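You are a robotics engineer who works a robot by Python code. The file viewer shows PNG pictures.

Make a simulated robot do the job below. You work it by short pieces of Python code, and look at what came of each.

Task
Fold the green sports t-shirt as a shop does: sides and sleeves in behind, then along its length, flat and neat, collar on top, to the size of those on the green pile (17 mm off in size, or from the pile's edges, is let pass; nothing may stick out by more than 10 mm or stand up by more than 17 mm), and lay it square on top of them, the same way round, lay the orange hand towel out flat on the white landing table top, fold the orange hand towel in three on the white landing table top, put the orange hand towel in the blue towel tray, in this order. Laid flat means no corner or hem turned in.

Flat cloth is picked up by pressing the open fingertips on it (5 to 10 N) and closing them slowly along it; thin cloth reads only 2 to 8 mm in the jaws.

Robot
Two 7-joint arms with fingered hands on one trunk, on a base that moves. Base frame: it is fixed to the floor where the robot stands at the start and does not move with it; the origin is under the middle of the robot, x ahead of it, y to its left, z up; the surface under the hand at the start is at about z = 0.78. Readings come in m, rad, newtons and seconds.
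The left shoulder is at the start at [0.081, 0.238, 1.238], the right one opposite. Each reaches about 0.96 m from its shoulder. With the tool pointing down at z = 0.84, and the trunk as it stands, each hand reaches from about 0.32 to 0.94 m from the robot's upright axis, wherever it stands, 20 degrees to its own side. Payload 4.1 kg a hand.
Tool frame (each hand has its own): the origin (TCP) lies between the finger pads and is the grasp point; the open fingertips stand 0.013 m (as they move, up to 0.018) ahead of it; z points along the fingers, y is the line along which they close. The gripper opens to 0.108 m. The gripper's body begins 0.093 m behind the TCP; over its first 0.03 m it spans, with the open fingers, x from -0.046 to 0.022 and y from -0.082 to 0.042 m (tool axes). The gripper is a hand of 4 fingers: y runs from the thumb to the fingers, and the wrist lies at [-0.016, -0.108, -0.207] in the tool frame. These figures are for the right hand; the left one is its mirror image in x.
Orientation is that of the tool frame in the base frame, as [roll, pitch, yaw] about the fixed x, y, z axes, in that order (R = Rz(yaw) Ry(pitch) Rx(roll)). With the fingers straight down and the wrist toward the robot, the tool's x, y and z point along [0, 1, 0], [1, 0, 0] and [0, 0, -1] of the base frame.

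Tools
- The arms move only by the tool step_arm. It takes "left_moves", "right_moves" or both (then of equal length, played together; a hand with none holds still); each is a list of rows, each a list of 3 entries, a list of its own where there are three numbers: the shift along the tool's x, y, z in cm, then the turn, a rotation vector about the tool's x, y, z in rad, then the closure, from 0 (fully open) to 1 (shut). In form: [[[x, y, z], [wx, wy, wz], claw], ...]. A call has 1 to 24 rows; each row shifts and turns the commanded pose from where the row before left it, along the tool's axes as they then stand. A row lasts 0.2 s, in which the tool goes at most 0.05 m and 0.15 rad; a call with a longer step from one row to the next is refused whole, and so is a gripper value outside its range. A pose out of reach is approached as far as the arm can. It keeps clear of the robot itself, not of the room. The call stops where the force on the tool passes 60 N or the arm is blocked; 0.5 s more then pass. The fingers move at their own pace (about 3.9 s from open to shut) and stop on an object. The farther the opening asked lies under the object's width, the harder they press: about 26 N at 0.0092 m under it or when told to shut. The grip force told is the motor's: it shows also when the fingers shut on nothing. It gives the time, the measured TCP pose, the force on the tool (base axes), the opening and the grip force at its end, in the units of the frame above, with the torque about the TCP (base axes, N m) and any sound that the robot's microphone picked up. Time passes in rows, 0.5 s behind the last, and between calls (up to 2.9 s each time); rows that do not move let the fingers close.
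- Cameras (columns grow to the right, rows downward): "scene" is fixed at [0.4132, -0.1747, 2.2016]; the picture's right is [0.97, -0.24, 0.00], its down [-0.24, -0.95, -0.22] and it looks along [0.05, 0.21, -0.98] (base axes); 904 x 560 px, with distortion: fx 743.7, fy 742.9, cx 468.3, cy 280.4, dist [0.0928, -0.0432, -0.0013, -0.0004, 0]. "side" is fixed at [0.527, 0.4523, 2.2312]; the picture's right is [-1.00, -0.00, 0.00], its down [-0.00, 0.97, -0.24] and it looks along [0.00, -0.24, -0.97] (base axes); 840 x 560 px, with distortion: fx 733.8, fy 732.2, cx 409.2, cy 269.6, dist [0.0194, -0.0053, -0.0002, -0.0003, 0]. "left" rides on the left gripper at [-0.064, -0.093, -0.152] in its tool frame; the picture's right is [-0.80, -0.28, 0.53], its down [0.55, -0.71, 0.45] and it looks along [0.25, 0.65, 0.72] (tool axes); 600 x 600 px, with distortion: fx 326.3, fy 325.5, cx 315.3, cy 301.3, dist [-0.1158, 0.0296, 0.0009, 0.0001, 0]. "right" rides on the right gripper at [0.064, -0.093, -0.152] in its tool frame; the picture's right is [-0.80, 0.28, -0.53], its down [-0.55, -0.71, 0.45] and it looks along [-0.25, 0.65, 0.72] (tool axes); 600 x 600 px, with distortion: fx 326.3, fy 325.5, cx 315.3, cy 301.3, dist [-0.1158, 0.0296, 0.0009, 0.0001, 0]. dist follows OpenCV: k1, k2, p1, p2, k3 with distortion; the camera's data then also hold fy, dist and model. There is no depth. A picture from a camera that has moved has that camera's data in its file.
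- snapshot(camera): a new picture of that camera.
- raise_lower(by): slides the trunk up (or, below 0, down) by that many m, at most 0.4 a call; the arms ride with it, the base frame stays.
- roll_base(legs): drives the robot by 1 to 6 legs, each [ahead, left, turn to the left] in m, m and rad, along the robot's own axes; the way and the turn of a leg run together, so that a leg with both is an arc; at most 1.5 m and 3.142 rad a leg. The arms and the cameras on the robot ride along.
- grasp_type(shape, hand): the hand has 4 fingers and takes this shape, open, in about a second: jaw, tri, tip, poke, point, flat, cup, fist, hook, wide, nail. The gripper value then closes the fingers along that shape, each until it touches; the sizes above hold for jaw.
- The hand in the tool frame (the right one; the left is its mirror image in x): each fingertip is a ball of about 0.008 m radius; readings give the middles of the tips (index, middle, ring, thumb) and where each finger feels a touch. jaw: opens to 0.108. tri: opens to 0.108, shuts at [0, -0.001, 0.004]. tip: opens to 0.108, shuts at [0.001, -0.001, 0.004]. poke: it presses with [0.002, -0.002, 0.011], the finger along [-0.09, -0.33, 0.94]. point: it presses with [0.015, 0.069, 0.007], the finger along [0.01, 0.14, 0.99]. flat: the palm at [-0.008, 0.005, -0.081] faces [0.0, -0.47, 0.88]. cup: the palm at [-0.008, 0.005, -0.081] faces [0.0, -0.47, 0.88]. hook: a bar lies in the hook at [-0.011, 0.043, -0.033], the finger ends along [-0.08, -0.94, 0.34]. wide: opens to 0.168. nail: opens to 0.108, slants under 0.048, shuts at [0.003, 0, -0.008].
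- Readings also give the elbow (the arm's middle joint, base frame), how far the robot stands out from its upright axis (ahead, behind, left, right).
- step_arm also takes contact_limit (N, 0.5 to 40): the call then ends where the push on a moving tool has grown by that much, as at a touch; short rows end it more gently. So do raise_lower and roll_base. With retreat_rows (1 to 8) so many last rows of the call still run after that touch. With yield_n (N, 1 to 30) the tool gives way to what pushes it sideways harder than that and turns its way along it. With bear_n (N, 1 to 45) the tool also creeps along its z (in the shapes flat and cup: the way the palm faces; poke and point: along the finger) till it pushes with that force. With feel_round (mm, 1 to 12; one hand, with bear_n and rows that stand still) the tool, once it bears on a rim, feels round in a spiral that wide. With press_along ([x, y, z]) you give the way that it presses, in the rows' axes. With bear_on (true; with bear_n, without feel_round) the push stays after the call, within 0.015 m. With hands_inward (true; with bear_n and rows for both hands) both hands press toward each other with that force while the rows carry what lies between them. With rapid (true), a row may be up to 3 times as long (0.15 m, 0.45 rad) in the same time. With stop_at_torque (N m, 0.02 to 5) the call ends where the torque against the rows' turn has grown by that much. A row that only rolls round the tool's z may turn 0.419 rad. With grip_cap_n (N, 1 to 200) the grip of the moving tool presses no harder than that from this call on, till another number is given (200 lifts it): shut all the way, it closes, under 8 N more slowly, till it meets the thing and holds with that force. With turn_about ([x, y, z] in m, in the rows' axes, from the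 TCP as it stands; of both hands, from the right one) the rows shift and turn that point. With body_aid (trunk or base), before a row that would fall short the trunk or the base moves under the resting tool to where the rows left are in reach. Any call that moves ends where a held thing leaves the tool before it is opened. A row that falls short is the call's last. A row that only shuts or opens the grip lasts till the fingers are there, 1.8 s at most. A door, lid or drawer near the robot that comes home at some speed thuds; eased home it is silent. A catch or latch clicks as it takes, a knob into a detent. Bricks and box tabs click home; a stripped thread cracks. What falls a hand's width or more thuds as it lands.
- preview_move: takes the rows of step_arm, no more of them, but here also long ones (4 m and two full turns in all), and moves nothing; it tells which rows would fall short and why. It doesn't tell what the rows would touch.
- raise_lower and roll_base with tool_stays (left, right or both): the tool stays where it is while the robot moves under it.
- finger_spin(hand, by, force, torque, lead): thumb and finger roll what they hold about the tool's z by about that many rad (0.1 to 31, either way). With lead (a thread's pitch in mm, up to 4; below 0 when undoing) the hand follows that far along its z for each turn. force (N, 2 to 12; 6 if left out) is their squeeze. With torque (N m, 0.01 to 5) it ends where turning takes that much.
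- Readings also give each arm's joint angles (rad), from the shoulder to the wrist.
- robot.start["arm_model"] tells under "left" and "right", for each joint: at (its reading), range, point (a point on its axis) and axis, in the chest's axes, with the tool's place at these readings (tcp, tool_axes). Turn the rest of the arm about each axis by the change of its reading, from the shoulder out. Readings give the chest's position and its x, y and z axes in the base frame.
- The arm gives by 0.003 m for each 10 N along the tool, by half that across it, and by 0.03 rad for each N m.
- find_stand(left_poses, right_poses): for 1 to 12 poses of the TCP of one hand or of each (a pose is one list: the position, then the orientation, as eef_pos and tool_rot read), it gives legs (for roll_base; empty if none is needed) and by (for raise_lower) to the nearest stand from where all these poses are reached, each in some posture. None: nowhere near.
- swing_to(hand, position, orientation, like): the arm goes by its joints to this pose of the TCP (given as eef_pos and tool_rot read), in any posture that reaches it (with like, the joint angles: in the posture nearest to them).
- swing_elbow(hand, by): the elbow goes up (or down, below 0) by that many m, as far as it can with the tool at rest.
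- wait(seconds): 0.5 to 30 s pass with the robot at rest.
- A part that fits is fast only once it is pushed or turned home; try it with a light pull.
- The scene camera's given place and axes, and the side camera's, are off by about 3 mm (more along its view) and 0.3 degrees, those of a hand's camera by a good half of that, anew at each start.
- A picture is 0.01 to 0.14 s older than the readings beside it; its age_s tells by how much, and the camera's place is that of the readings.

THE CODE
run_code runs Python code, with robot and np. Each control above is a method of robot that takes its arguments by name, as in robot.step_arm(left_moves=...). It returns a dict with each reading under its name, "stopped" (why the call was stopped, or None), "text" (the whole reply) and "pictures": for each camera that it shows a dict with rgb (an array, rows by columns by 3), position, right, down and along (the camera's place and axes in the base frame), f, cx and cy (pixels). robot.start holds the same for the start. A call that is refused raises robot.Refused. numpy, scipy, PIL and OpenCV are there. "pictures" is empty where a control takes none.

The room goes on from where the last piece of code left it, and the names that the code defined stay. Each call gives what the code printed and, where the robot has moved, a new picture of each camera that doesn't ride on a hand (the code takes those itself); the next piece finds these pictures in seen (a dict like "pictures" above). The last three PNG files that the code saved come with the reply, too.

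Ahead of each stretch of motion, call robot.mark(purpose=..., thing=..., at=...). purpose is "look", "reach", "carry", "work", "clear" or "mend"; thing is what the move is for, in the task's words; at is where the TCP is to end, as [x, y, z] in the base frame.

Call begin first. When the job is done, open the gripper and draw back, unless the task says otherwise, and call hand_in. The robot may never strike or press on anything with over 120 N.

Request:
begin()

```text
The code runs in /workdir/runs/start0.
time: 0.0
left_eef_pos: [0.549, 0.3921, 1.127]
left_tool_rot: [-3.14, 0.0, 1.571]
left_wrist_force: [0.0, 0.0, 0.0]
left_ft_torque: [0.0, 0.0, 0.0]
left_gripper_width: 0.1074
left_grip_force: 0.0
left_shape: jaw
left_fingertips: [[-0.009, 0.0611, 0.0033], [0.0102, 0.0605, 0.0044], [0.0277, 0.062, -0.0004], [0.0069, -0.0604, 0.0024]]
left_joint angles: [0.534, 0.908, 0.113, 2.302, 0.969, -1.986, 0.66]
left_elbow: [0.267, 0.525, 1.062]
right_eef_pos: [0.5529, -0.1013, 1.0754]
right_tool_rot: [-3.142, 0.002, 1.571]
right_wrist_force: [0.0, 0.0, 0.0]
right_ft_torque: [0.0, 0.0, 0.0]
right_gripper_width: 0.1078
right_grip_force: 0.1
right_shape: jaw
right_fingertips: [[0.0089, 0.0603, 0.0033], [-0.0099, 0.0618, 0.0048], [-0.0277, 0.0621, -0.0003], [-0.0074, -0.061, 0.0022]]
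right_joint angles: [1.306, 0.92, -0.932, 2.08, -2.124, 1.662, -1.827]
right_elbow: [0.411, -0.447, 1.246]
trunk travel left (down, up): [-0.742, 0.198]
robot x, y, heading: [-0.0003, 0.0018, 0.003]
stands out: [0.64, 0.29, 0.61, 0.52]
chest position: [0.0048, 0.001, 1.235]
chest axes: [[1.0, 0.0, -0.0039], [0.0, 1.0, -0.0008], [0.0039, 0.0008, 1.0]]
at 0 s; pictures: scene, side
```

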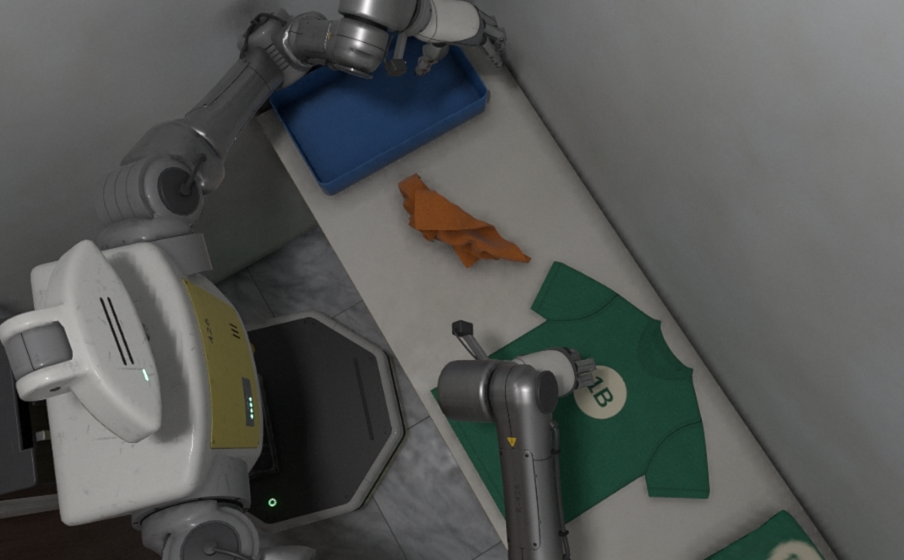

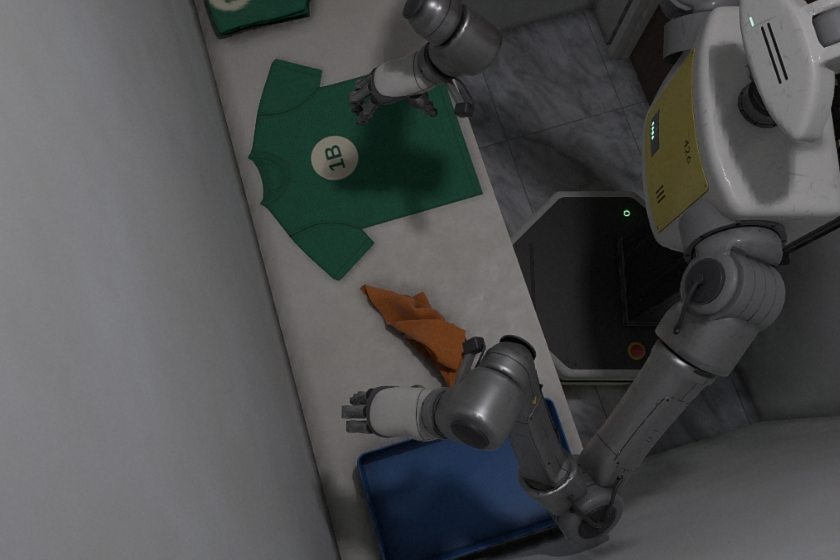

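```python
from PIL import Image
import cv2, json
print(robot.start.keys())
for k,v in robot.start.items():
    if k not in('pictures','text'): print(k, v)
for c,p in robot.start['pictures'].items():
    print(c,{k:(v if k!='rgb' else v.shape) for k,v in p.items()})
P={}
for c in ['left','right']:
    r=robot.snapshot(camera=c)
    p=r['pictures'][c]; P[c]=p
    print(c,{k:(v if k!='rgb' else v.shape) for k,v in p.items()})
    Image.fromarray(p['rgb']).save(f'{c}0.png')
print([m for m in dir(robot) if not m.startswith('_')])
```

```text
dict_keys(['stopped', 'text', 'time', 'left_eef_pos', 'left_tool_rot', 'left_wrist_force', 'left_ft_torque', 'left_gripper_width', 'left_grip_force', 'left_shape', 'left_fingertips', 'left_joint angles', 'left_elbow', 'right_eef_pos', 'right_tool_rot', 'right_wrist_force', 'right_ft_torque', 'right_gripper_width', 'right_grip_force', 'right_shape', 'right_fingertips', 'right_joint angles', 'right_elbow', 'trunk travel left (down, up)', 'robot x, y, heading', 'stands out', 'chest position', 'chest axes', 'pictures', 'arm_model'])
stopped None
time 0.0
left_eef_pos [0.549, 0.3921, 1.127]
left_tool_rot [-3.14, 0.0, 1.571]
left_wrist_force [0.0, 0.0, 0.0]
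left_ft_torque [0.0, 0.0, 0.0]
left_gripper_width 0.1074
left_grip_force 0.0
left_shape jaw
left_fingertips [[-0.009, 0.0611, 0.0033], [0.0102, 0.0605, 0.0044], [0.0277, 0.062, -0.0004], [0.0069, -0.0604, 0.0024]]
left_joint angles [0.534, 0.908, 0.113, 2.302, 0.969, -1.986, 0.66]
left_elbow [0.267, 0.525, 1.062]
right_eef_pos [0.5529, -0.1013, 1.0754]
right_tool_rot [-3.142, 0.002, 1.571]
right_wrist_force [0.0, 0.0, 0.0]
right_ft_torque [0.0, 0.0, 0.0]
right_gripper_width 0.1078
right_grip_force 0.1
right_shape jaw
right_fingertips [[0.0089, 0.0603, 0.0033], [-0.0099, 0.0618, 0.0048], [-0.0277, 0.0621, -0.0003], [-0.0074, -0.061, 0.0022]]
right_joint angles [1.306, 0.92, -0.932, 2.08, -2.124, 1.662, -1.827]
right_elbow [0.411, -0.447, 1.246]
trunk travel left (down, up) [-0.742, 0.198]
robot x, y, heading [-0.0003, 0.0018, 0.003]
stands out [0.64, 0.29, 0.61, 0.52]
chest position [0.0048, 0.001, 1.235]
chest axes [[1.0, 0.0, -0.0039], [0.0, 1.0, -0.0008], [0.0039, 0.0008, 1.0]]
arm_model {'left': {'at': [0.53407, 0.90844, 0.1138, 2.30122, 0.96779, -1.98584, 0.65973], 'range': [[-1.15192, 2.96706], [-0.40143, 2.56563], [-2.56563, 2.56563], [0.03491, 2.51327], [-2.86234, 2.86234], [-2.00713, 2.00713], [-3.00197, 3.00197]], 'point': [[0.0652, 0.1647, 0.0007], [0.0763, 0.2374, 0.0037], [0.1245, 0.3241, -0.0542], [0.2628, 0.5241, -0.1712], [0.3249, 0.4809, -0.091], [0.4309, 0.4063, 0.1035], [0.4642, 0.4064, 0.0598]], 'axis': [[0.0011, -0.9551, -0.2963], [0.8589, -0.1508, 0.4895], [-0.4196, -0.7552, 0.5036], [0.3893, -0.6509, -0.6517], [-0.3308, 0.5615, -0.7584], [-0.4873, -0.7899, -0.3723], [-0.6061, -0.0009, 0.7954]], 'slides': [False, False, False, False, False, False, False], 'tcp': [0.5402, 0.3903, -0.1029], 'tool_axes': [[-0.0002, 1.0, 0.001], [1.0, 0.0002, 0.0054], [0.0054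, 0.001, -1.0]]}, 'right': {'at': [1.30498, 0.92049, -0.93288, 2.08078, -2.12372, 1.66103, -1.82684], 'range': [[-1.15192, 2.96706], [-0.40143, 2.56563], [-2.56563, 2.56563], [0.03491, 2.51327], [-2.86234, 2.86234], [-2.00713, 2.00713], [-3.00197, 3.00197]], 'point': [[0.0652, -0.1666, 0.0004], [0.0861, -0.2355, 0.0158], [0.1763, -0.3065, 0.0123], [0.4059, -0.4484, 0.012], [0.4522, -0.352, 0.0387], [0.4348, -0.1193, 0.051], [0.4683, -0.1192, 0.0073]], 'axis': [[-0.0011, -0.9556, 0.2948], [-0.2592, -0.2844, -0.923], [0.7852, -0.6186, -0.0299], [-0.1268, -0.2078, 0.9699], [0.1457, 0.9633, 0.2254], [-0.7684, 0.2537, -0.5875], [0.6075, 0.0004, -0.7943]], 'slides': [False, False, False, False, False, False, False], 'tcp': [0.5445, -0.103, -0.1552], 'tool_axes': [[0.0002, 1.0, 0.0006], [1.0, -0.0002, 0.0071], [0.0071, 0.0006, -1.0]]}}
scene {'position': array([ 0.4132, -0.1747,  2.2016]), 'right': array([ 0.97  , -0.2432,  0.    ]), 'down': array([-0.2375, -0.947 , -0.2163]), 'along': array([ 0.0526,  0.2098, -0.9763]), 'f': 743.7, 'cx': 468.3, 'cy': 280.4, 'fy': 742.9, 'dist': array([ 0.0928, -0.0432, -0.0013, -0.0004,  0.    ]), 'model': 'radial', 'age_s': 0.025, 'rgb': (560, 904, 3)}
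right {'position': array([ 0.4597, -0.0364,  1.226 ]), 'right': array([ 0.2841, -0.7968,  0.5334]), 'down': array([-0.706 , -0.5502, -0.446 ]), 'along': array([ 0.6488, -0.2498, -0.7188]), 'f': 326.3, 'cx': 315.3, 'cy': 301.3, 'fy': 325.5, 'dist': array([-1.158e-01,  2.960e-02,  9.000e-04,  1.000e-04,  0.000e+00]), 'model': 'radial', 'age_s': 0.052, 'rgb': (600, 600, 3)}
left {'position': array([0.4553, 0.3283, 1.2781]), 'right': array([-0.2837, -0.7987, -0.5306]), 'down': array([-0.7076,  0.5479, -0.4463]), 'along': array([ 0.6472,  0.2489, -0.7206]), 'f': 326.3, 'cx': 315.3, 'cy': 301.3, 'fy': 325.5, 'dist': array([-1.158e-01,  2.960e-02,  9.000e-04,  1.000e-04,  0.000e+00]), 'model': 'radial', 'age_s': 0.049, 'rgb': (600, 600, 3)}
side {'position': array([0.527 , 0.4523, 2.2312]), 'right': array([-1.    , -0.0031,  0.    ]), 'down': array([-0.003 ,  0.9713, -0.2379]), 'along': array([ 7.000e-04, -2.379e-01, -9.713e-01]), 'f': 733.8, 'cx': 409.2, 'cy': 269.6, 'fy': 732.2, 'dist': array([ 0.0194, -0.0053, -0.0002, -0.0003,  0.    ]), 'model': 'radial', 'age_s': 0.024, 'rgb': (560, 840, 3)}
left {'position': array([0.4553, 0.3283, 1.2781]), 'right': array([-0.2837, -0.7987, -0.5306]), 'down': array([-0.7076,  0.5479, -0.4463]), 'along': array([ 0.6472,  0.2489, -0.7206]), 'f': 326.3, 'cx': 315.3, 'cy': 301.3, 'fy': 325.5, 'dist': array([-1.158e-01,  2.960e-02,  9.000e-04,  1.000e-04,  0.000e+00]), 'model': 'radial', 'age_s': 0.049, 'rgb': (600, 600, 3)}
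right {'position': array([ 0.4597, -0.0364,  1.226 ]), 'right': array([ 0.2841, -0.7968,  0.5334]), 'down': array([-0.706 , -0.5502, -0.446 ]), 'along': array([ 0.6488, -0.2498, -0.7188]), 'f': 326.3, 'cx': 315.3, 'cy': 301.3, 'fy': 325.5, 'dist': array([-1.158e-01,  2.960e-02,  9.000e-04,  1.000e-04,  0.000e+00]), 'model': 'radial', 'age_s': 0.052, 'rgb': (600, 600, 3)}
['Refused', 'start']
at 0 s; pictures: left0.png, right0.png
```

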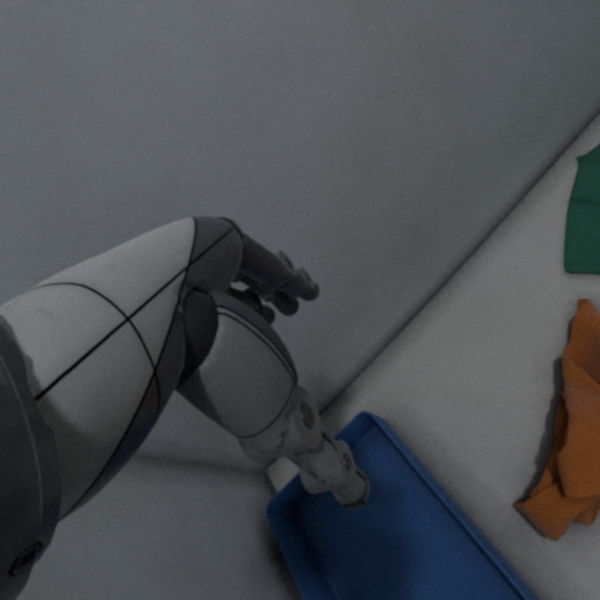

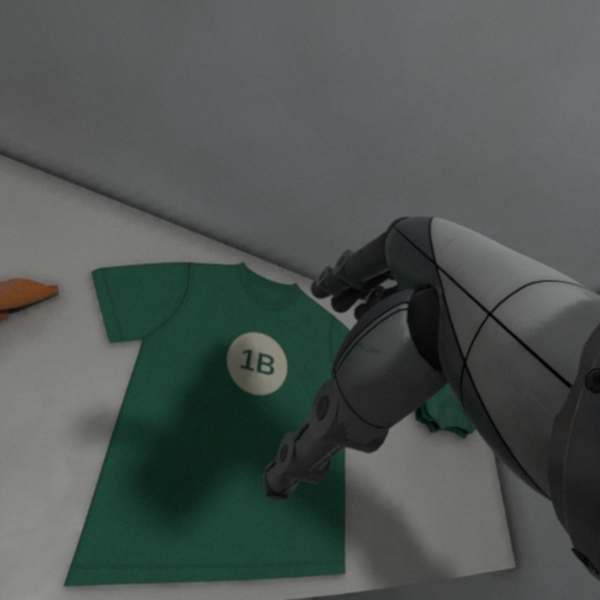

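```python
from scipy.spatial.transform import Rotation as Rot
def proj(p, X):
    X=np.asarray(X,float); d=X-p['position']
    x=d@p['right']; y=d@p['down']; z=d@p['along']
    x=x/z;y=y/z
    k1,k2,p1,p2,k3=p['dist']; r2=x*x+y*y
    f=1+k1*r2+k2*r2**2+k3*r2**3
    xd=x*f+2*p1*x*y+p2*(r2+2*x*x); yd=y*f+p1*(r2+2*y*y)+2*p2*x*y
    u=p['f']*xd+p['cx']; v=p['fy']*yd+p['cy']
    bad=(z<=0)|(r2>2.5)
    u=np.where(bad,-1e4,u); v=np.where(bad,-1e4,v)
    return np.stack([u,v],-1)
def ray(p,uv):
    K=np.array([[p['f'],0,p['cx']],[0,p['fy'],p['cy']],[0,0,1]])
    n=cv2.undistortPointsIter(np.asarray(uv,float).reshape(-1,1,2),K,np.asarray(p['dist'],float),None,None,(cv2.TERM_CRITERIA_COUNT|cv2.TERM_CRITERIA_EPS,50,1e-9)).reshape(-1,2)
    d=n[:,:1]*p['right']+n[:,1:]*p['down']+p['along']
    return d/np.linalg.norm(d,axis=1,keepdims=True)
def bp(p,uv,z):
    d=ray(p,uv); t=(z-p['position'][2])/d[:,2]
    return p['position']+d*t[:,None]
def tri(obs):
    A=np.zeros((3,3));b=np.zeros(3)
    for p,uv in obs:
        d=ray(p,uv)[0]; M=np.eye(3)-np.outer(d,d); A+=M;b+=M@p['position']
    X=np.linalg.solve(A,b)
    return X,[np.round(proj(p,X)-np.array(uv),1) for p,uv in obs]
S0=robot.start['pictures']
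def up(p,box,s=4,name='up.png',gain=1.5):
    x0,y0,x1,y1=box
    im=cv2.resize(p['rgb'][y0:y1,x0:x1],None,fx=s,fy=s,interpolation=cv2.INTER_CUBIC)
    im=np.clip(im.astype(float)*gain,0,255).astype(np.uint8)
    Image.fromarray(im).save(name)
print(tri([(S0['scene'],(600,392)),(S0['side'],(334,158)),(P['right'],(257,363))]))
print(tri([(S0['scene'],(556,261)),(S0['side'],(339,280)),(P['right'],(93,271))]))
print(tri([(S0['scene'],(709,497)),(S0['side'],(276,59))]))
print(tri([(S0['scene'],(431,391)),(S0['side'],(482,193)),(P['right'],(65,585))]))
print(bp(S0['scene'],[(258,117),(505,543),(510,62),(835,558)],0.78))
print(bp(S0['side'],[(477,140),(579,450),(197,30),(338,550)],0.78))
up(S0['side'],(170,0,400,120),5,'a.png')
up(S0['scene'],(660,460,904,560),5,'b.png')
up(P['right'],(380,350,600,600),4,'c.png')
```

```text
(array([ 0.68148526, -0.13924199,  0.79316657]), [array([ 2.9, -0.9]), array([2.3, 0.6]), array([0.4, 0.8])])
(array([0.66796746, 0.12149705, 0.79232124]), [array([2.1, 0.8]), array([ 0.6, -0.2]), array([-3.3, -0.1])])
(array([ 0.81317289, -0.36458451,  0.79968073]), [array([ 2. , -0.1]), array([1.5, 0.5])])
(array([ 0.3763311 , -0.06333475,  0.78888577]), [array([3.9, 0.4]), array([0.6, 1. ]), array([-5.6,  8.2])])
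[[ 0.15793556  0.56490204  0.78      ]
 [ 0.43601264 -0.35534798  0.78      ]
 [ 0.68679422  0.56033471  0.78      ]
 [ 0.99529414 -0.51440606  0.78      ]]
[[ 0.38471834 -0.18795535  0.78      ]
 [ 0.20143291  0.45266798  0.78      ]
 [ 0.99740727 -0.44660996  0.78      ]
 [ 0.65852723  0.63450637  0.78      ]]
at 0 s; pictures: a.png, b.png, c.png
```

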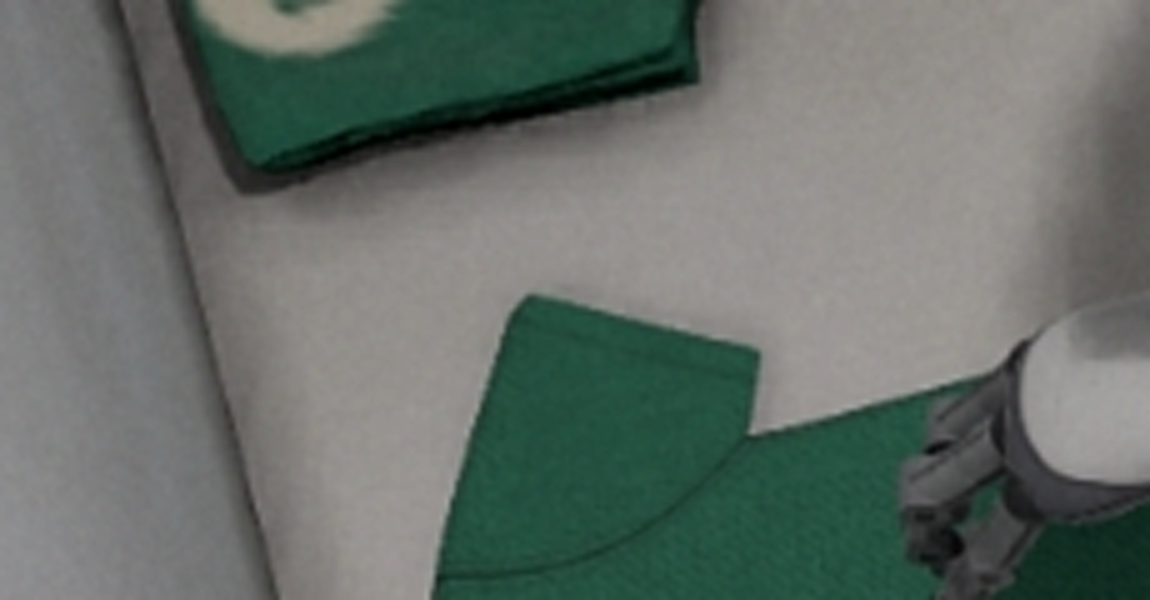

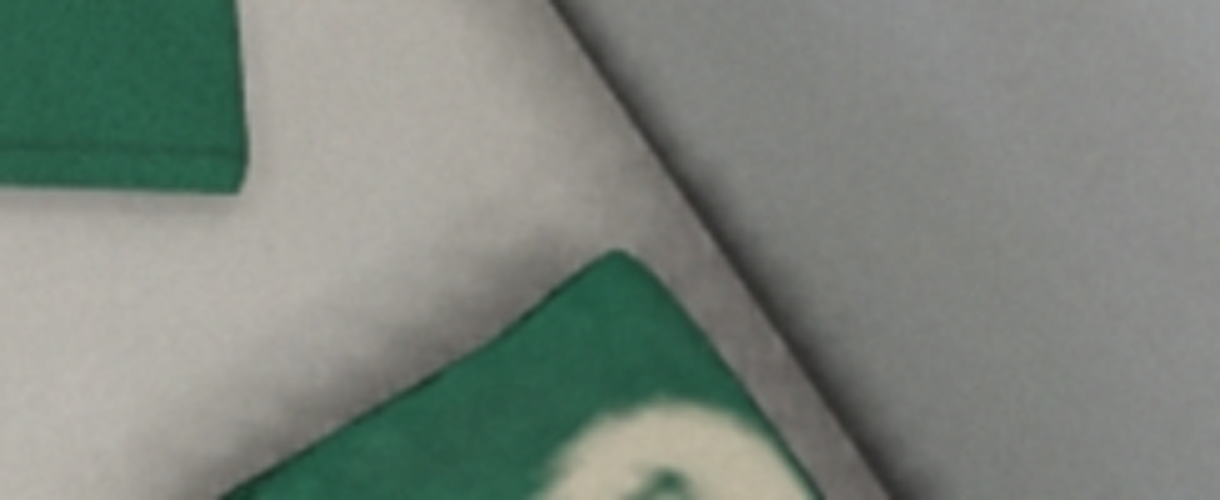

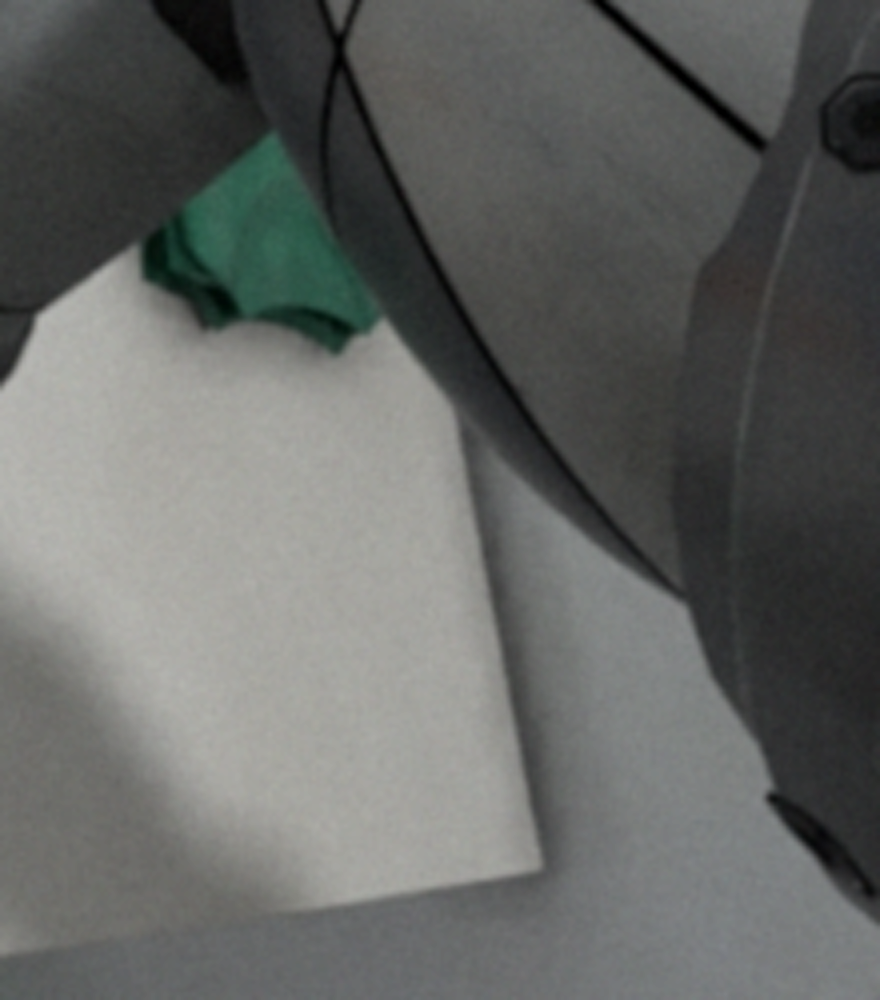

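```python
TH=np.radians(16.6)
U=np.array([np.cos(TH),np.sin(TH),0]);V=np.array([-np.sin(TH),np.cos(TH),0]);Z=np.array([0,0,1.])
def T2B(u,v,z): return np.multiply.outer(u,U)+np.multiply.outer(v,V)+np.multiply.outer(z,Z)
def B2T(X): X=np.asarray(X); return np.stack([X@U,X@V,X@Z],-1)
def ortho(p,z=0.785,ur=(0.25,0.9),vr=(-1.05,0.65),res=0.001,gain=1.5,grid=0.05,name=None):
    us=np.arange(ur[1],ur[0],-res); vs=np.arange(vr[1],vr[0],-res)
    uu,vv=np.meshgrid(us,vs,indexing='ij')
    X=T2B(uu,vv,np.full_like(uu,z)); uv=proj(p,X).astype(np.float32)
    im=cv2.remap(p['rgb'],uv[...,0],uv[...,1],cv2.INTER_CUBIC)
    im=np.clip(im.astype(float)*gain,0,255).astype(np.uint8).copy()
    if grid:
        ov=im.copy()
        for u in np.arange(np.ceil(ur[0]/grid)*grid,ur[1],grid):
            r=int(round((ur[1]-u)/res)); cv2.line(ov,(0,r),(im.shape[1],r),(255,255,0),1)
        for v in np.arange(np.ceil(vr[0]/grid)*grid,vr[1],grid):
            c=int(round((vr[1]-v)/res)); cv2.line(ov,(c,0),(c,im.shape[0]),(255,255,0),1)
        im=cv2.addWeighted(ov,0.25,im,0.75,0)
        for u in np.arange(np.ceil(ur[0]/grid)*grid,ur[1],grid):
            r=int(round((ur[1]-u)/res)); cv2.putText(im,f'{u:.2f}',(2,r-2),0,0.4,(255,80,80),1)
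        for v in np.arange(np.ceil(vr[0]/grid)*grid,vr[1],grid):
            c=int(round((vr[1]-v)/res)); cv2.putText(im,f'{v:.2f}',(c+1,12),0,0.38,(255,80,80),1)
    if name: Image.fromarray(im).save(name)
    return im
ortho(S0['scene'],name='a.png');ortho(S0['side'],name='b.png');ortho(P['right'],name='c.png');
```

```text
at 0 s; pictures: a.png, b.png, c.png
```

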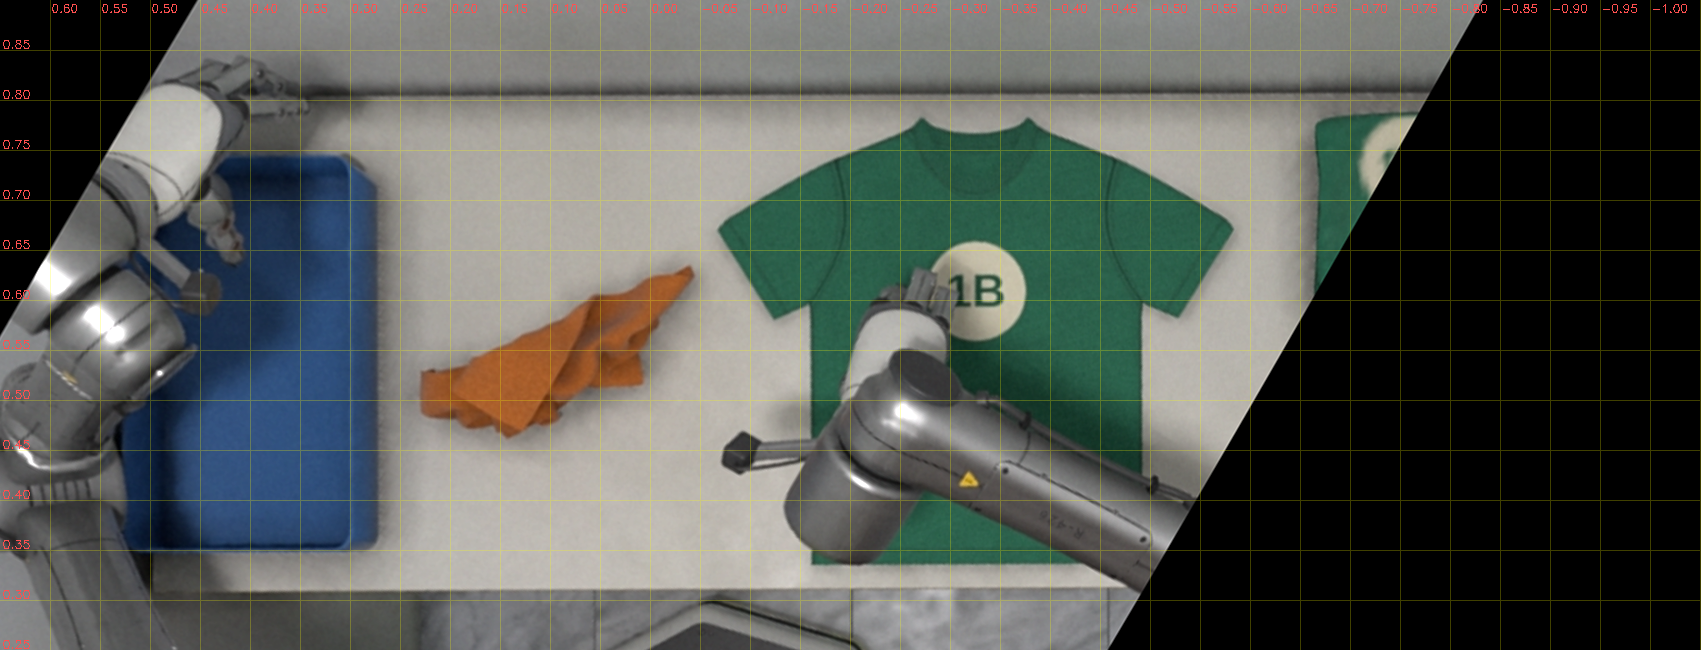

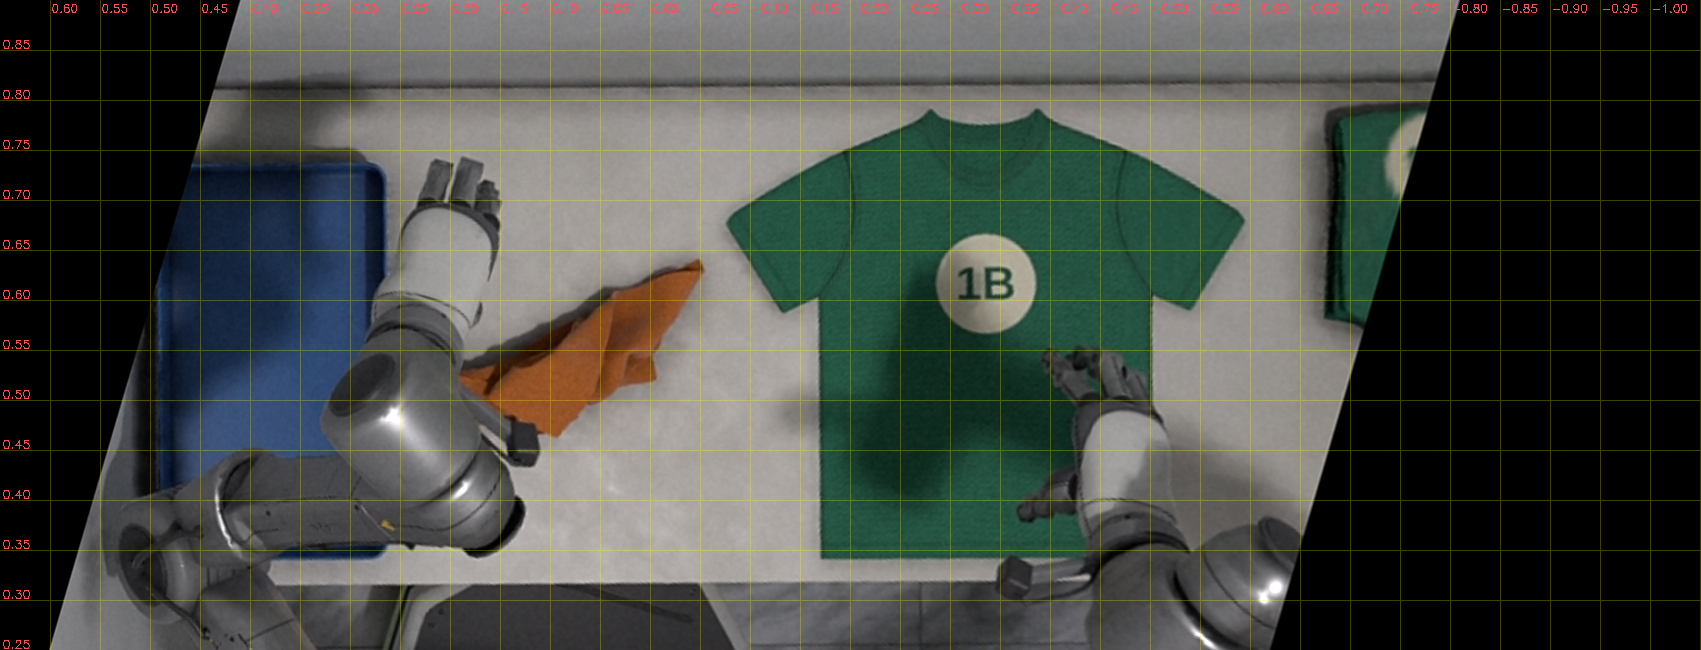

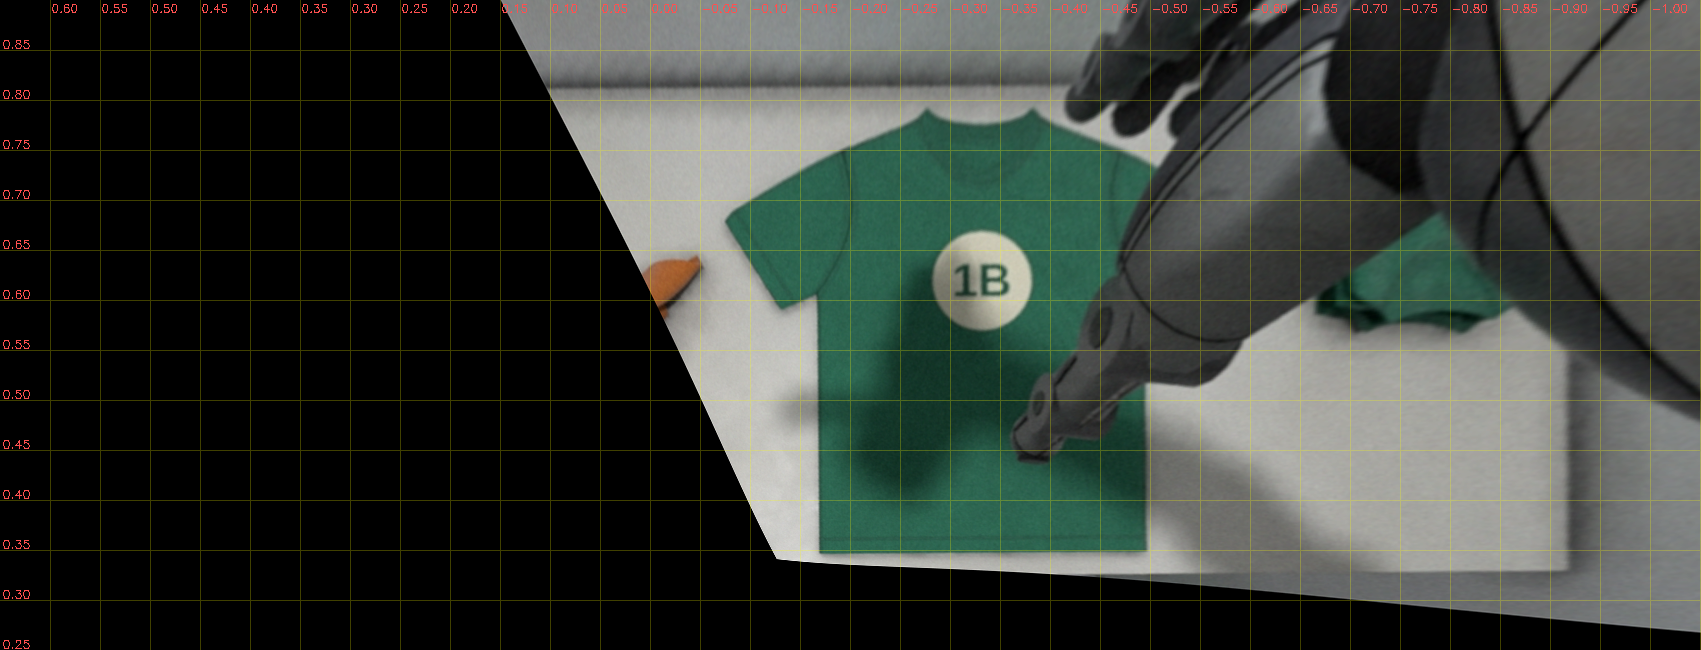

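```python
up(S0['scene'],(0,200,520,560),2.5,'a.png',gain=2.2)
up(S0['side'],(440,0,840,420),2.5,'b.png',gain=2.2)
a=ortho(S0['scene'],z=0.0,ur=(-0.9,0.7),vr=(-1.2,0.9),res=0.0025,grid=0.1,gain=2.2)
b=ortho(S0['side'],z=0.0,ur=(-0.9,0.7),vr=(-1.2,0.9),res=0.0025,grid=0.1,gain=2.2)
Image.fromarray(np.hstack([a,b])).save('c.png')
```

```text
at 0 s; pictures: a.png, b.png, c.png
```

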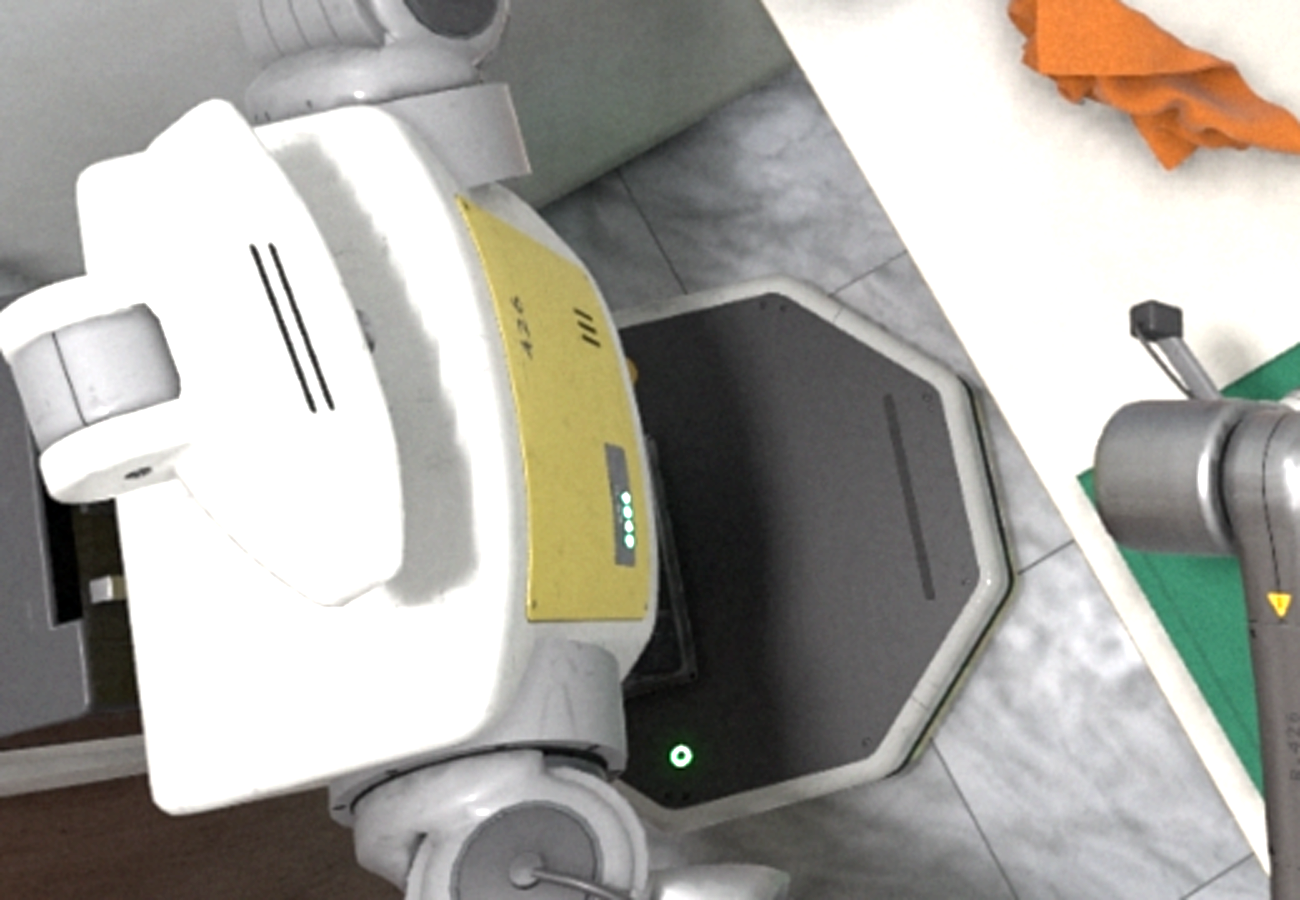

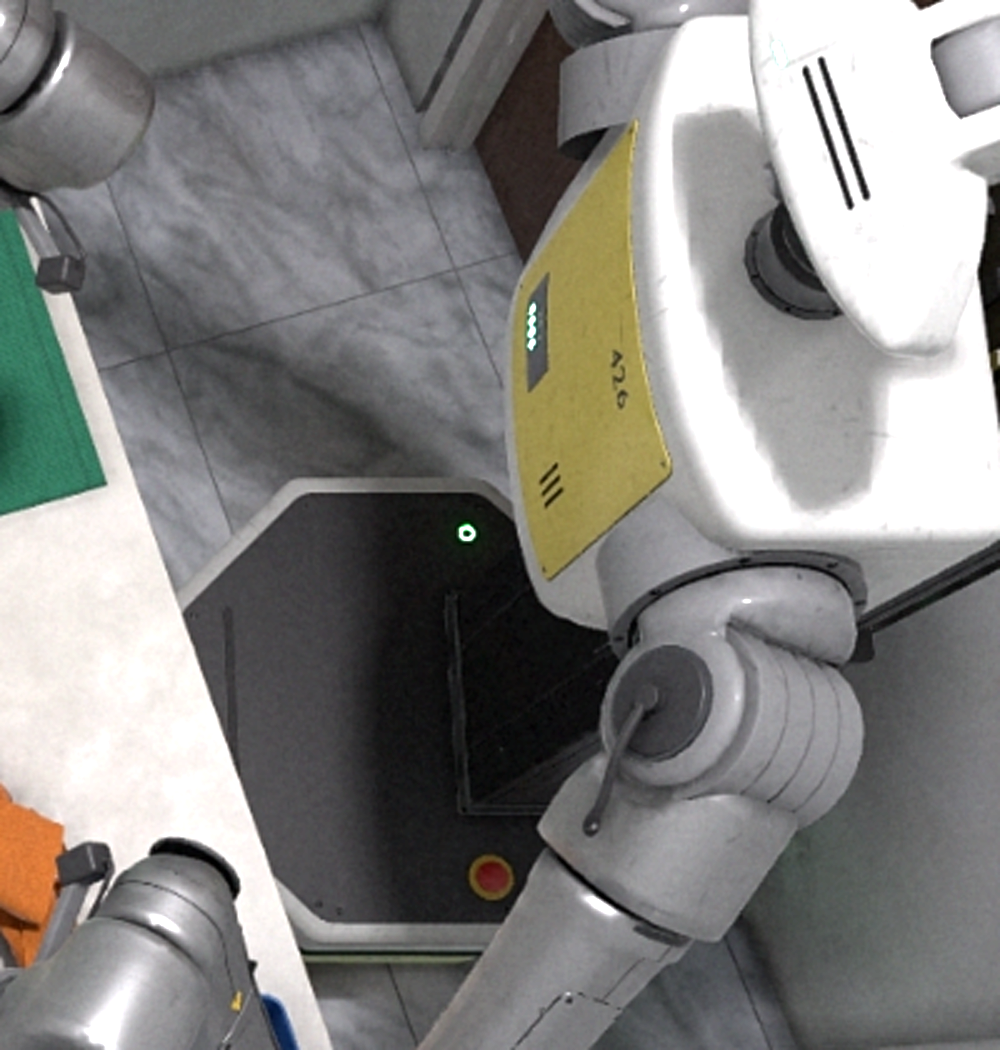

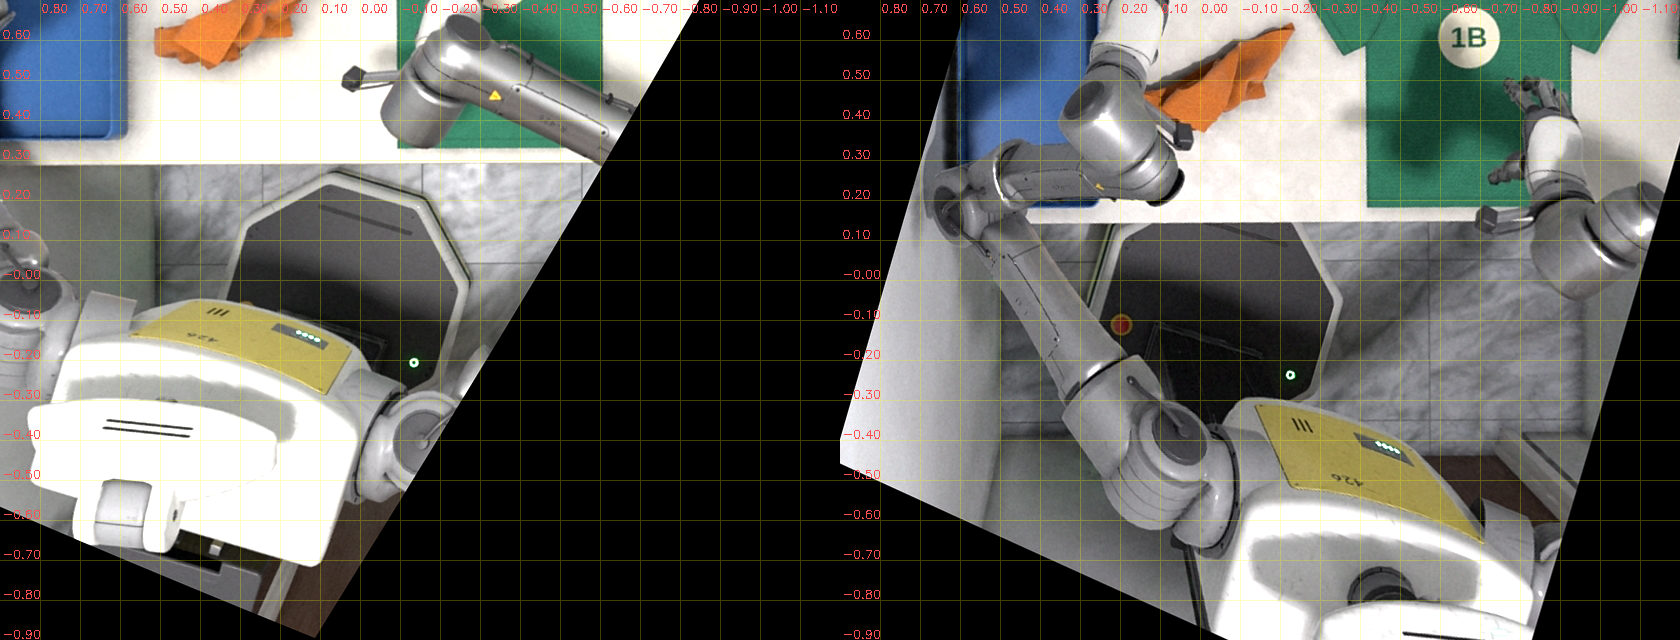

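```python
AM=robot.start['arm_model']
for h in AM:
    pts=np.array(AM[h]['point']); print(h,np.round(np.linalg.norm(np.diff(pts,axis=0),axis=1),3), np.linalg.norm(pts[3]-pts[1]),np.linalg.norm(pts[5]-pts[3]),np.linalg.norm(np.array(AM[h]['tcp'])-pts[5]))
r=robot.preview_move(right_moves=[[[0,0,20],[0,0,-1.57],0.5]],left_moves=[[[0,0,20],[0,0,1.57],0.5]])
print(r)
r=robot.find_stand(left_poses=[list(T2B(0.78,-0.70,0.83))+[np.pi,0,np.pi/2+TH]],right_poses=[list(T2B(0.78,-0.84,0.83))+[np.pi,0,np.pi/2+TH]])
print(r)
```

```text
left [0.074 0.115 0.27  0.11  0.234 0.055] 0.38414730247653694 0.34292060305557615 0.2341013669332155
right [0.074 0.115 0.27  0.11  0.234 0.055] 0.38420422954465244 0.33266051764524146 0.2341329109715249
{'stopped': None, 'text': 'every row is in reach\nleft fingertips at the last pose, as now bent (base frame): [[0.539, 0.33, 0.924], [0.558, 0.33, 0.924], [0.576, 0.329, 0.928], [0.554, 0.452, 0.926]]\nright fingertips at the last pose, as now bent (base frame): [[0.543, -0.041, 0.872], [0.562, -0.04, 0.872], [0.58, -0.04, 0.876], [0.559, -0.163, 0.874]]', 'every row is in reach': '', 'left fingertips at the last pose, as now bent (base frame)': [[0.539, 0.33, 0.924], [0.558, 0.33, 0.924], [0.576, 0.329, 0.928], [0.554, 0.452, 0.926]], 'right fingertips at the last pose, as now bent (base frame)': [[0.543, -0.041, 0.872], [0.562, -0.04, 0.872], [0.58, -0.04, 0.876], [0.559, -0.163, 0.874]], 'pictures': {}}
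{'stopped': None, 'text': 'legs: [[0.375, -0.3, 0.0]]\nby: -0.1', 'legs': [[0.375, -0.3, 0.0]], 'by': -0.1, 'pictures': {}}
at 0 s; pictures: scene, side
```

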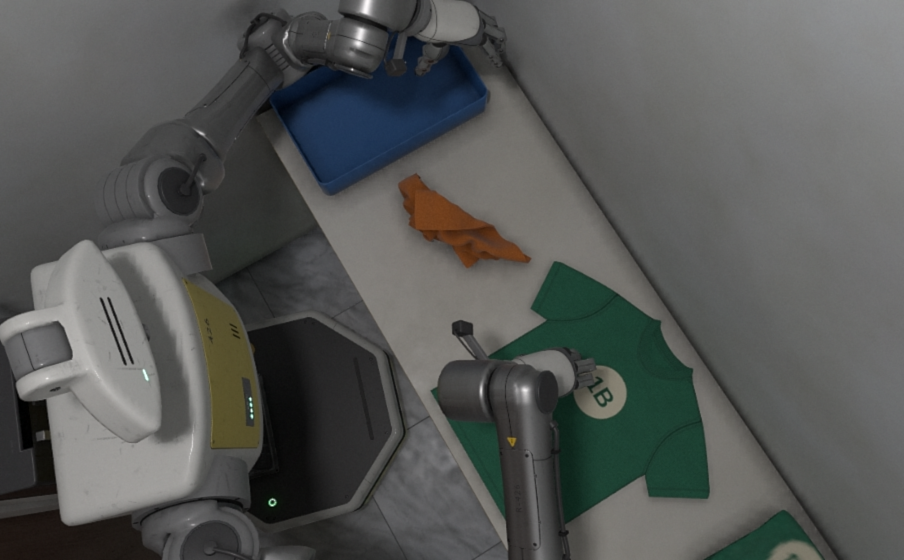

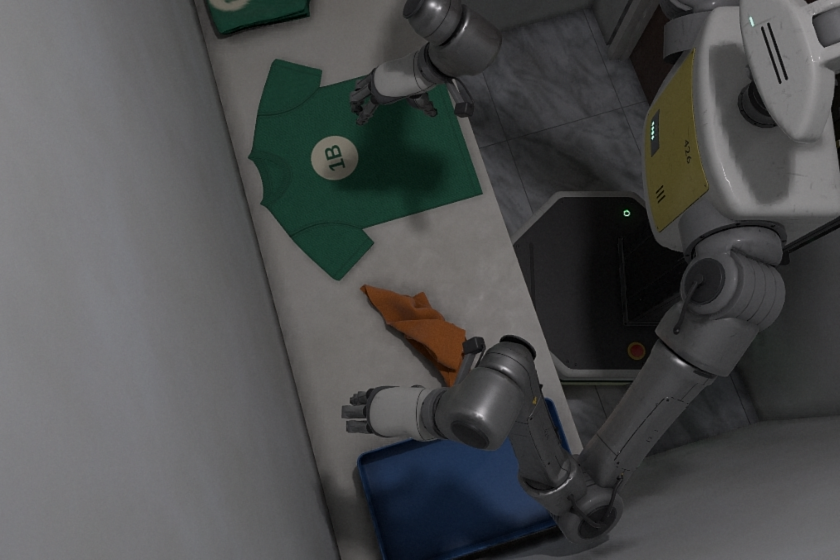

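```python
def fk(h,q):
    m=AM[h]; R=np.eye(3);t=np.zeros(3);pts=[];axs=[]
    for i in range(7):
        p=R@np.array(m['point'][i])+t; a=R@np.array(m['axis'][i]); a/=np.linalg.norm(a)
        pts.append(p);axs.append(a)
        Ri=Rot.from_rotvec(a*(q[i]-m['at'][i])).as_matrix()
        R=Ri@R; t=Ri@(t-p)+p
    return R@np.array(m['tcp'])+t, R@np.array(m['tool_axes']).T, np.array(pts), np.array(axs)
def jac(h,q):
    p,R,pts,axs=fk(h,q)
    J=np.vstack([np.cross(axs,p-pts).T,axs.T]); return p,R,J,pts,axs
def ik(h,q,pd,Rd,n=60):
    q=np.array(q,float); rg=np.array(AM[h]['range'])
    for i in range(n):
        p,R,J,pts,axs=jac(h,q)
        e=np.r_[pd-p,0.3*Rot.from_matrix(Rd@R.T).as_rotvec()]
        if np.linalg.norm(e)<2e-4: break
        Jw=J.copy();Jw[3:]*=0.3
        w=np.ones(7)
        for it in range(3):
            Jx=Jw*w; dq=w*(Jx.T@np.linalg.solve(Jx@Jx.T+1e-4*np.eye(6),e))
            hit=((q+dq<rg[:,0]+0.03)&(dq<0))|((q+dq>rg[:,1]-0.03)&(dq>0))
            if not hit.any(): break
            w=np.where(hit,0,w)
        s=min(1,0.3/max(1e-9,np.abs(dq).max())); q=np.clip(q+s*dq,rg[:,0]+0.02,rg[:,1]-0.02)
    return q,np.linalg.norm(e)
RTB=np.stack([U,V,Z],1)  # table axes -> base
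def Rt(yaw=0,pitch=0,roll=0):
    # tool orientation in table axes. yaw: heading of tool y from +u (left positive); pitch: fingers swung toward tool +y; roll: about tool y
    R0=np.array([[0,1,0],[1,0,0],[0,0,-1.]])
    return Rot.from_euler('z',np.radians(yaw)).as_matrix()@R0@Rot.from_euler('x',-np.radians(pitch)).as_matrix()@Rot.from_euler('y',np.radians(roll)).as_matrix()
def chest(stand):
    u,v,hd,z=stand; Rc=Rot.from_euler('z',np.radians(hd)).as_matrix(); return np.array([u,v,z])+Rc@np.array([0.009,0,-0.005]),Rc
def path_post(h,q0,stand,poses,verbose=True,nsub=8):
    c,Rc=chest(stand); q=np.array(q0); out=[]
    for (p,R) in poses:
        p0,R0,_,_=fk(h,q); p1=Rc.T@(np.array(p)-c); R1=Rc.T@R; rv=Rot.from_matrix(R0.T@R1).as_rotvec()
        for s in np.linspace(0,1,nsub+1)[1:]:
            q,e=ik(h,q,p0+(p1-p0)*s,R0@Rot.from_rotvec(rv*s).as_matrix())
        _,_,pts,_=fk(h,q); P_=pts@Rc.T+c
        if verbose: print(h,np.round(p,3),'err %.4f'%e,'q',np.round(q,2),'elb',np.round(P_[3],2),'wr',np.round(P_[5],2))
        out.append(q)
    return out
print(np.round(RTB@Rt(-16.6),3))
for stand in [(0.0,-0.27,-16.6,1.235),(0.0,-0.27,-16.6,1.135)]:
    print(stand)
    RL=Rt(-75);RR=Rt(75)
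    path_post('left',AM['left']['at'],stand,[((0.72,-0.237,0.9),RL),((0.742,-0.237,0.79),RL),((0.742,-0.09,1.16),RL),((0.742,-0.475,0.80),RL)])
    path_post('right',AM['right']['at'],stand,[((0.365,-0.237,0.9),RR),((0.365,-0.237,0.79),RR),((0.365,-0.09,1.16),RR),((0.365,-0.475,0.80),RR)])
```

```text
[[ 0.  1.  0.]
 [ 1.  0.  0.]
 [ 0.  0. -1.]]
(0.0, -0.27, -16.6, 1.235)
left [ 0.72  -0.237  0.9  ] err 0.0000 q [ 0.62  0.63 -0.32  1.67  1.12 -1.43 -0.43] elb [0.43 0.05 1.  ] wr [ 0.71 -0.13  1.11]
left [ 0.742 -0.237  0.79 ] err 0.0000 q [ 0.59  0.54 -0.38  1.4   1.09 -1.24 -0.64] elb [0.42 0.02 0.98] wr [ 0.73 -0.13  1.  ]
left [ 0.742 -0.09   1.16 ] err 0.0000 q [ 0.9   0.96 -0.06  1.59  1.53 -1.8  -0.41] elb [0.48 0.12 1.15] wr [0.73 0.02 1.37]
left [ 0.742 -0.475  0.8  ] err 0.0000 q [ 0.92  0.19 -0.6   0.99  0.95 -1.06 -0.46] elb [ 0.46 -0.15  1.02] wr [ 0.73 -0.37  1.01]
right [ 0.365 -0.237  0.9  ] err 0.0000 q [ 1.2   0.42 -1.34  1.97 -2.02  0.94 -2.94] elb [ 0.35 -0.68  1.12] wr [ 0.35 -0.35  1.11]
right [ 0.365 -0.237  0.79 ] err 0.0000 q [ 1.13  0.37 -1.55  1.81 -2.15  0.72 -2.97] elb [ 0.34 -0.67  1.09] wr [ 0.35 -0.35  1.  ]
right [ 0.365 -0.09   1.16 ] err 0.0000 q [ 1.74  0.14 -1.02  1.69 -1.63  1.17 -2.8 ] elb [ 0.41 -0.52  1.31] wr [ 0.35 -0.2   1.37]
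right [ 0.365 -0.475  0.8  ] err 0.0001 q [ 1.66  0.69 -2.36  1.91 -1.98 -0.12 -2.96] elb [ 0.34 -0.74  1.3 ] wr [ 0.35 -0.58  1.01]
(0.0, -0.27, -16.6, 1.135)
left [ 0.72  -0.237  0.9  ] err 0.0000 q [ 0.73  0.67 -0.25  1.75  1.2  -1.58 -0.31] elb [0.46 0.05 0.94] wr [ 0.71 -0.13  1.11]
left [ 0.742 -0.237  0.79 ] err 0.0000 q [ 0.65  0.6  -0.31  1.56  1.12 -1.41 -0.5 ] elb [0.44 0.03 0.9 ] wr [ 0.73 -0.13  1.  ]
left [ 0.742 -0.09   1.16 ] err 0.0000 q [ 1.13  0.97 -0.06  1.46  1.56 -1.95 -0.36] elb [0.5  0.09 1.12] wr [0.73 0.02 1.37]
left [ 0.742 -0.475  0.8  ] err 0.0001 q [ 0.97  0.27 -0.57  1.2   0.95 -1.24 -0.31] elb [ 0.48 -0.14  0.95] wr [ 0.73 -0.37  1.01]
right [ 0.365 -0.237  0.9  ] err 0.0000 q [ 1.3   0.43 -1.16  2.04 -1.87  1.1  -2.91] elb [ 0.37 -0.68  1.07] wr [ 0.35 -0.35  1.11]
right [ 0.365 -0.237  0.79 ] err 0.0000 q [ 1.17  0.41 -1.34  1.96 -2.04  0.94 -2.96] elb [ 0.35 -0.68  1.01] wr [ 0.35 -0.35  1.  ]
right [ 0.365 -0.09   1.16 ] err 0.0000 q [ 1.85  0.13 -0.84  1.56 -1.52  1.32 -2.86] elb [ 0.4  -0.51  1.25] wr [ 0.35 -0.2   1.37]
right [ 0.365 -0.475  0.8  ] err 0.0000 q [ 2.    0.68 -2.52  2.07 -1.95 -0.25 -2.8 ] elb [ 0.33 -0.69  1.32] wr [ 0.35 -0.58  1.01]
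at 0 s; pictures: none, as the robot has not moved
```

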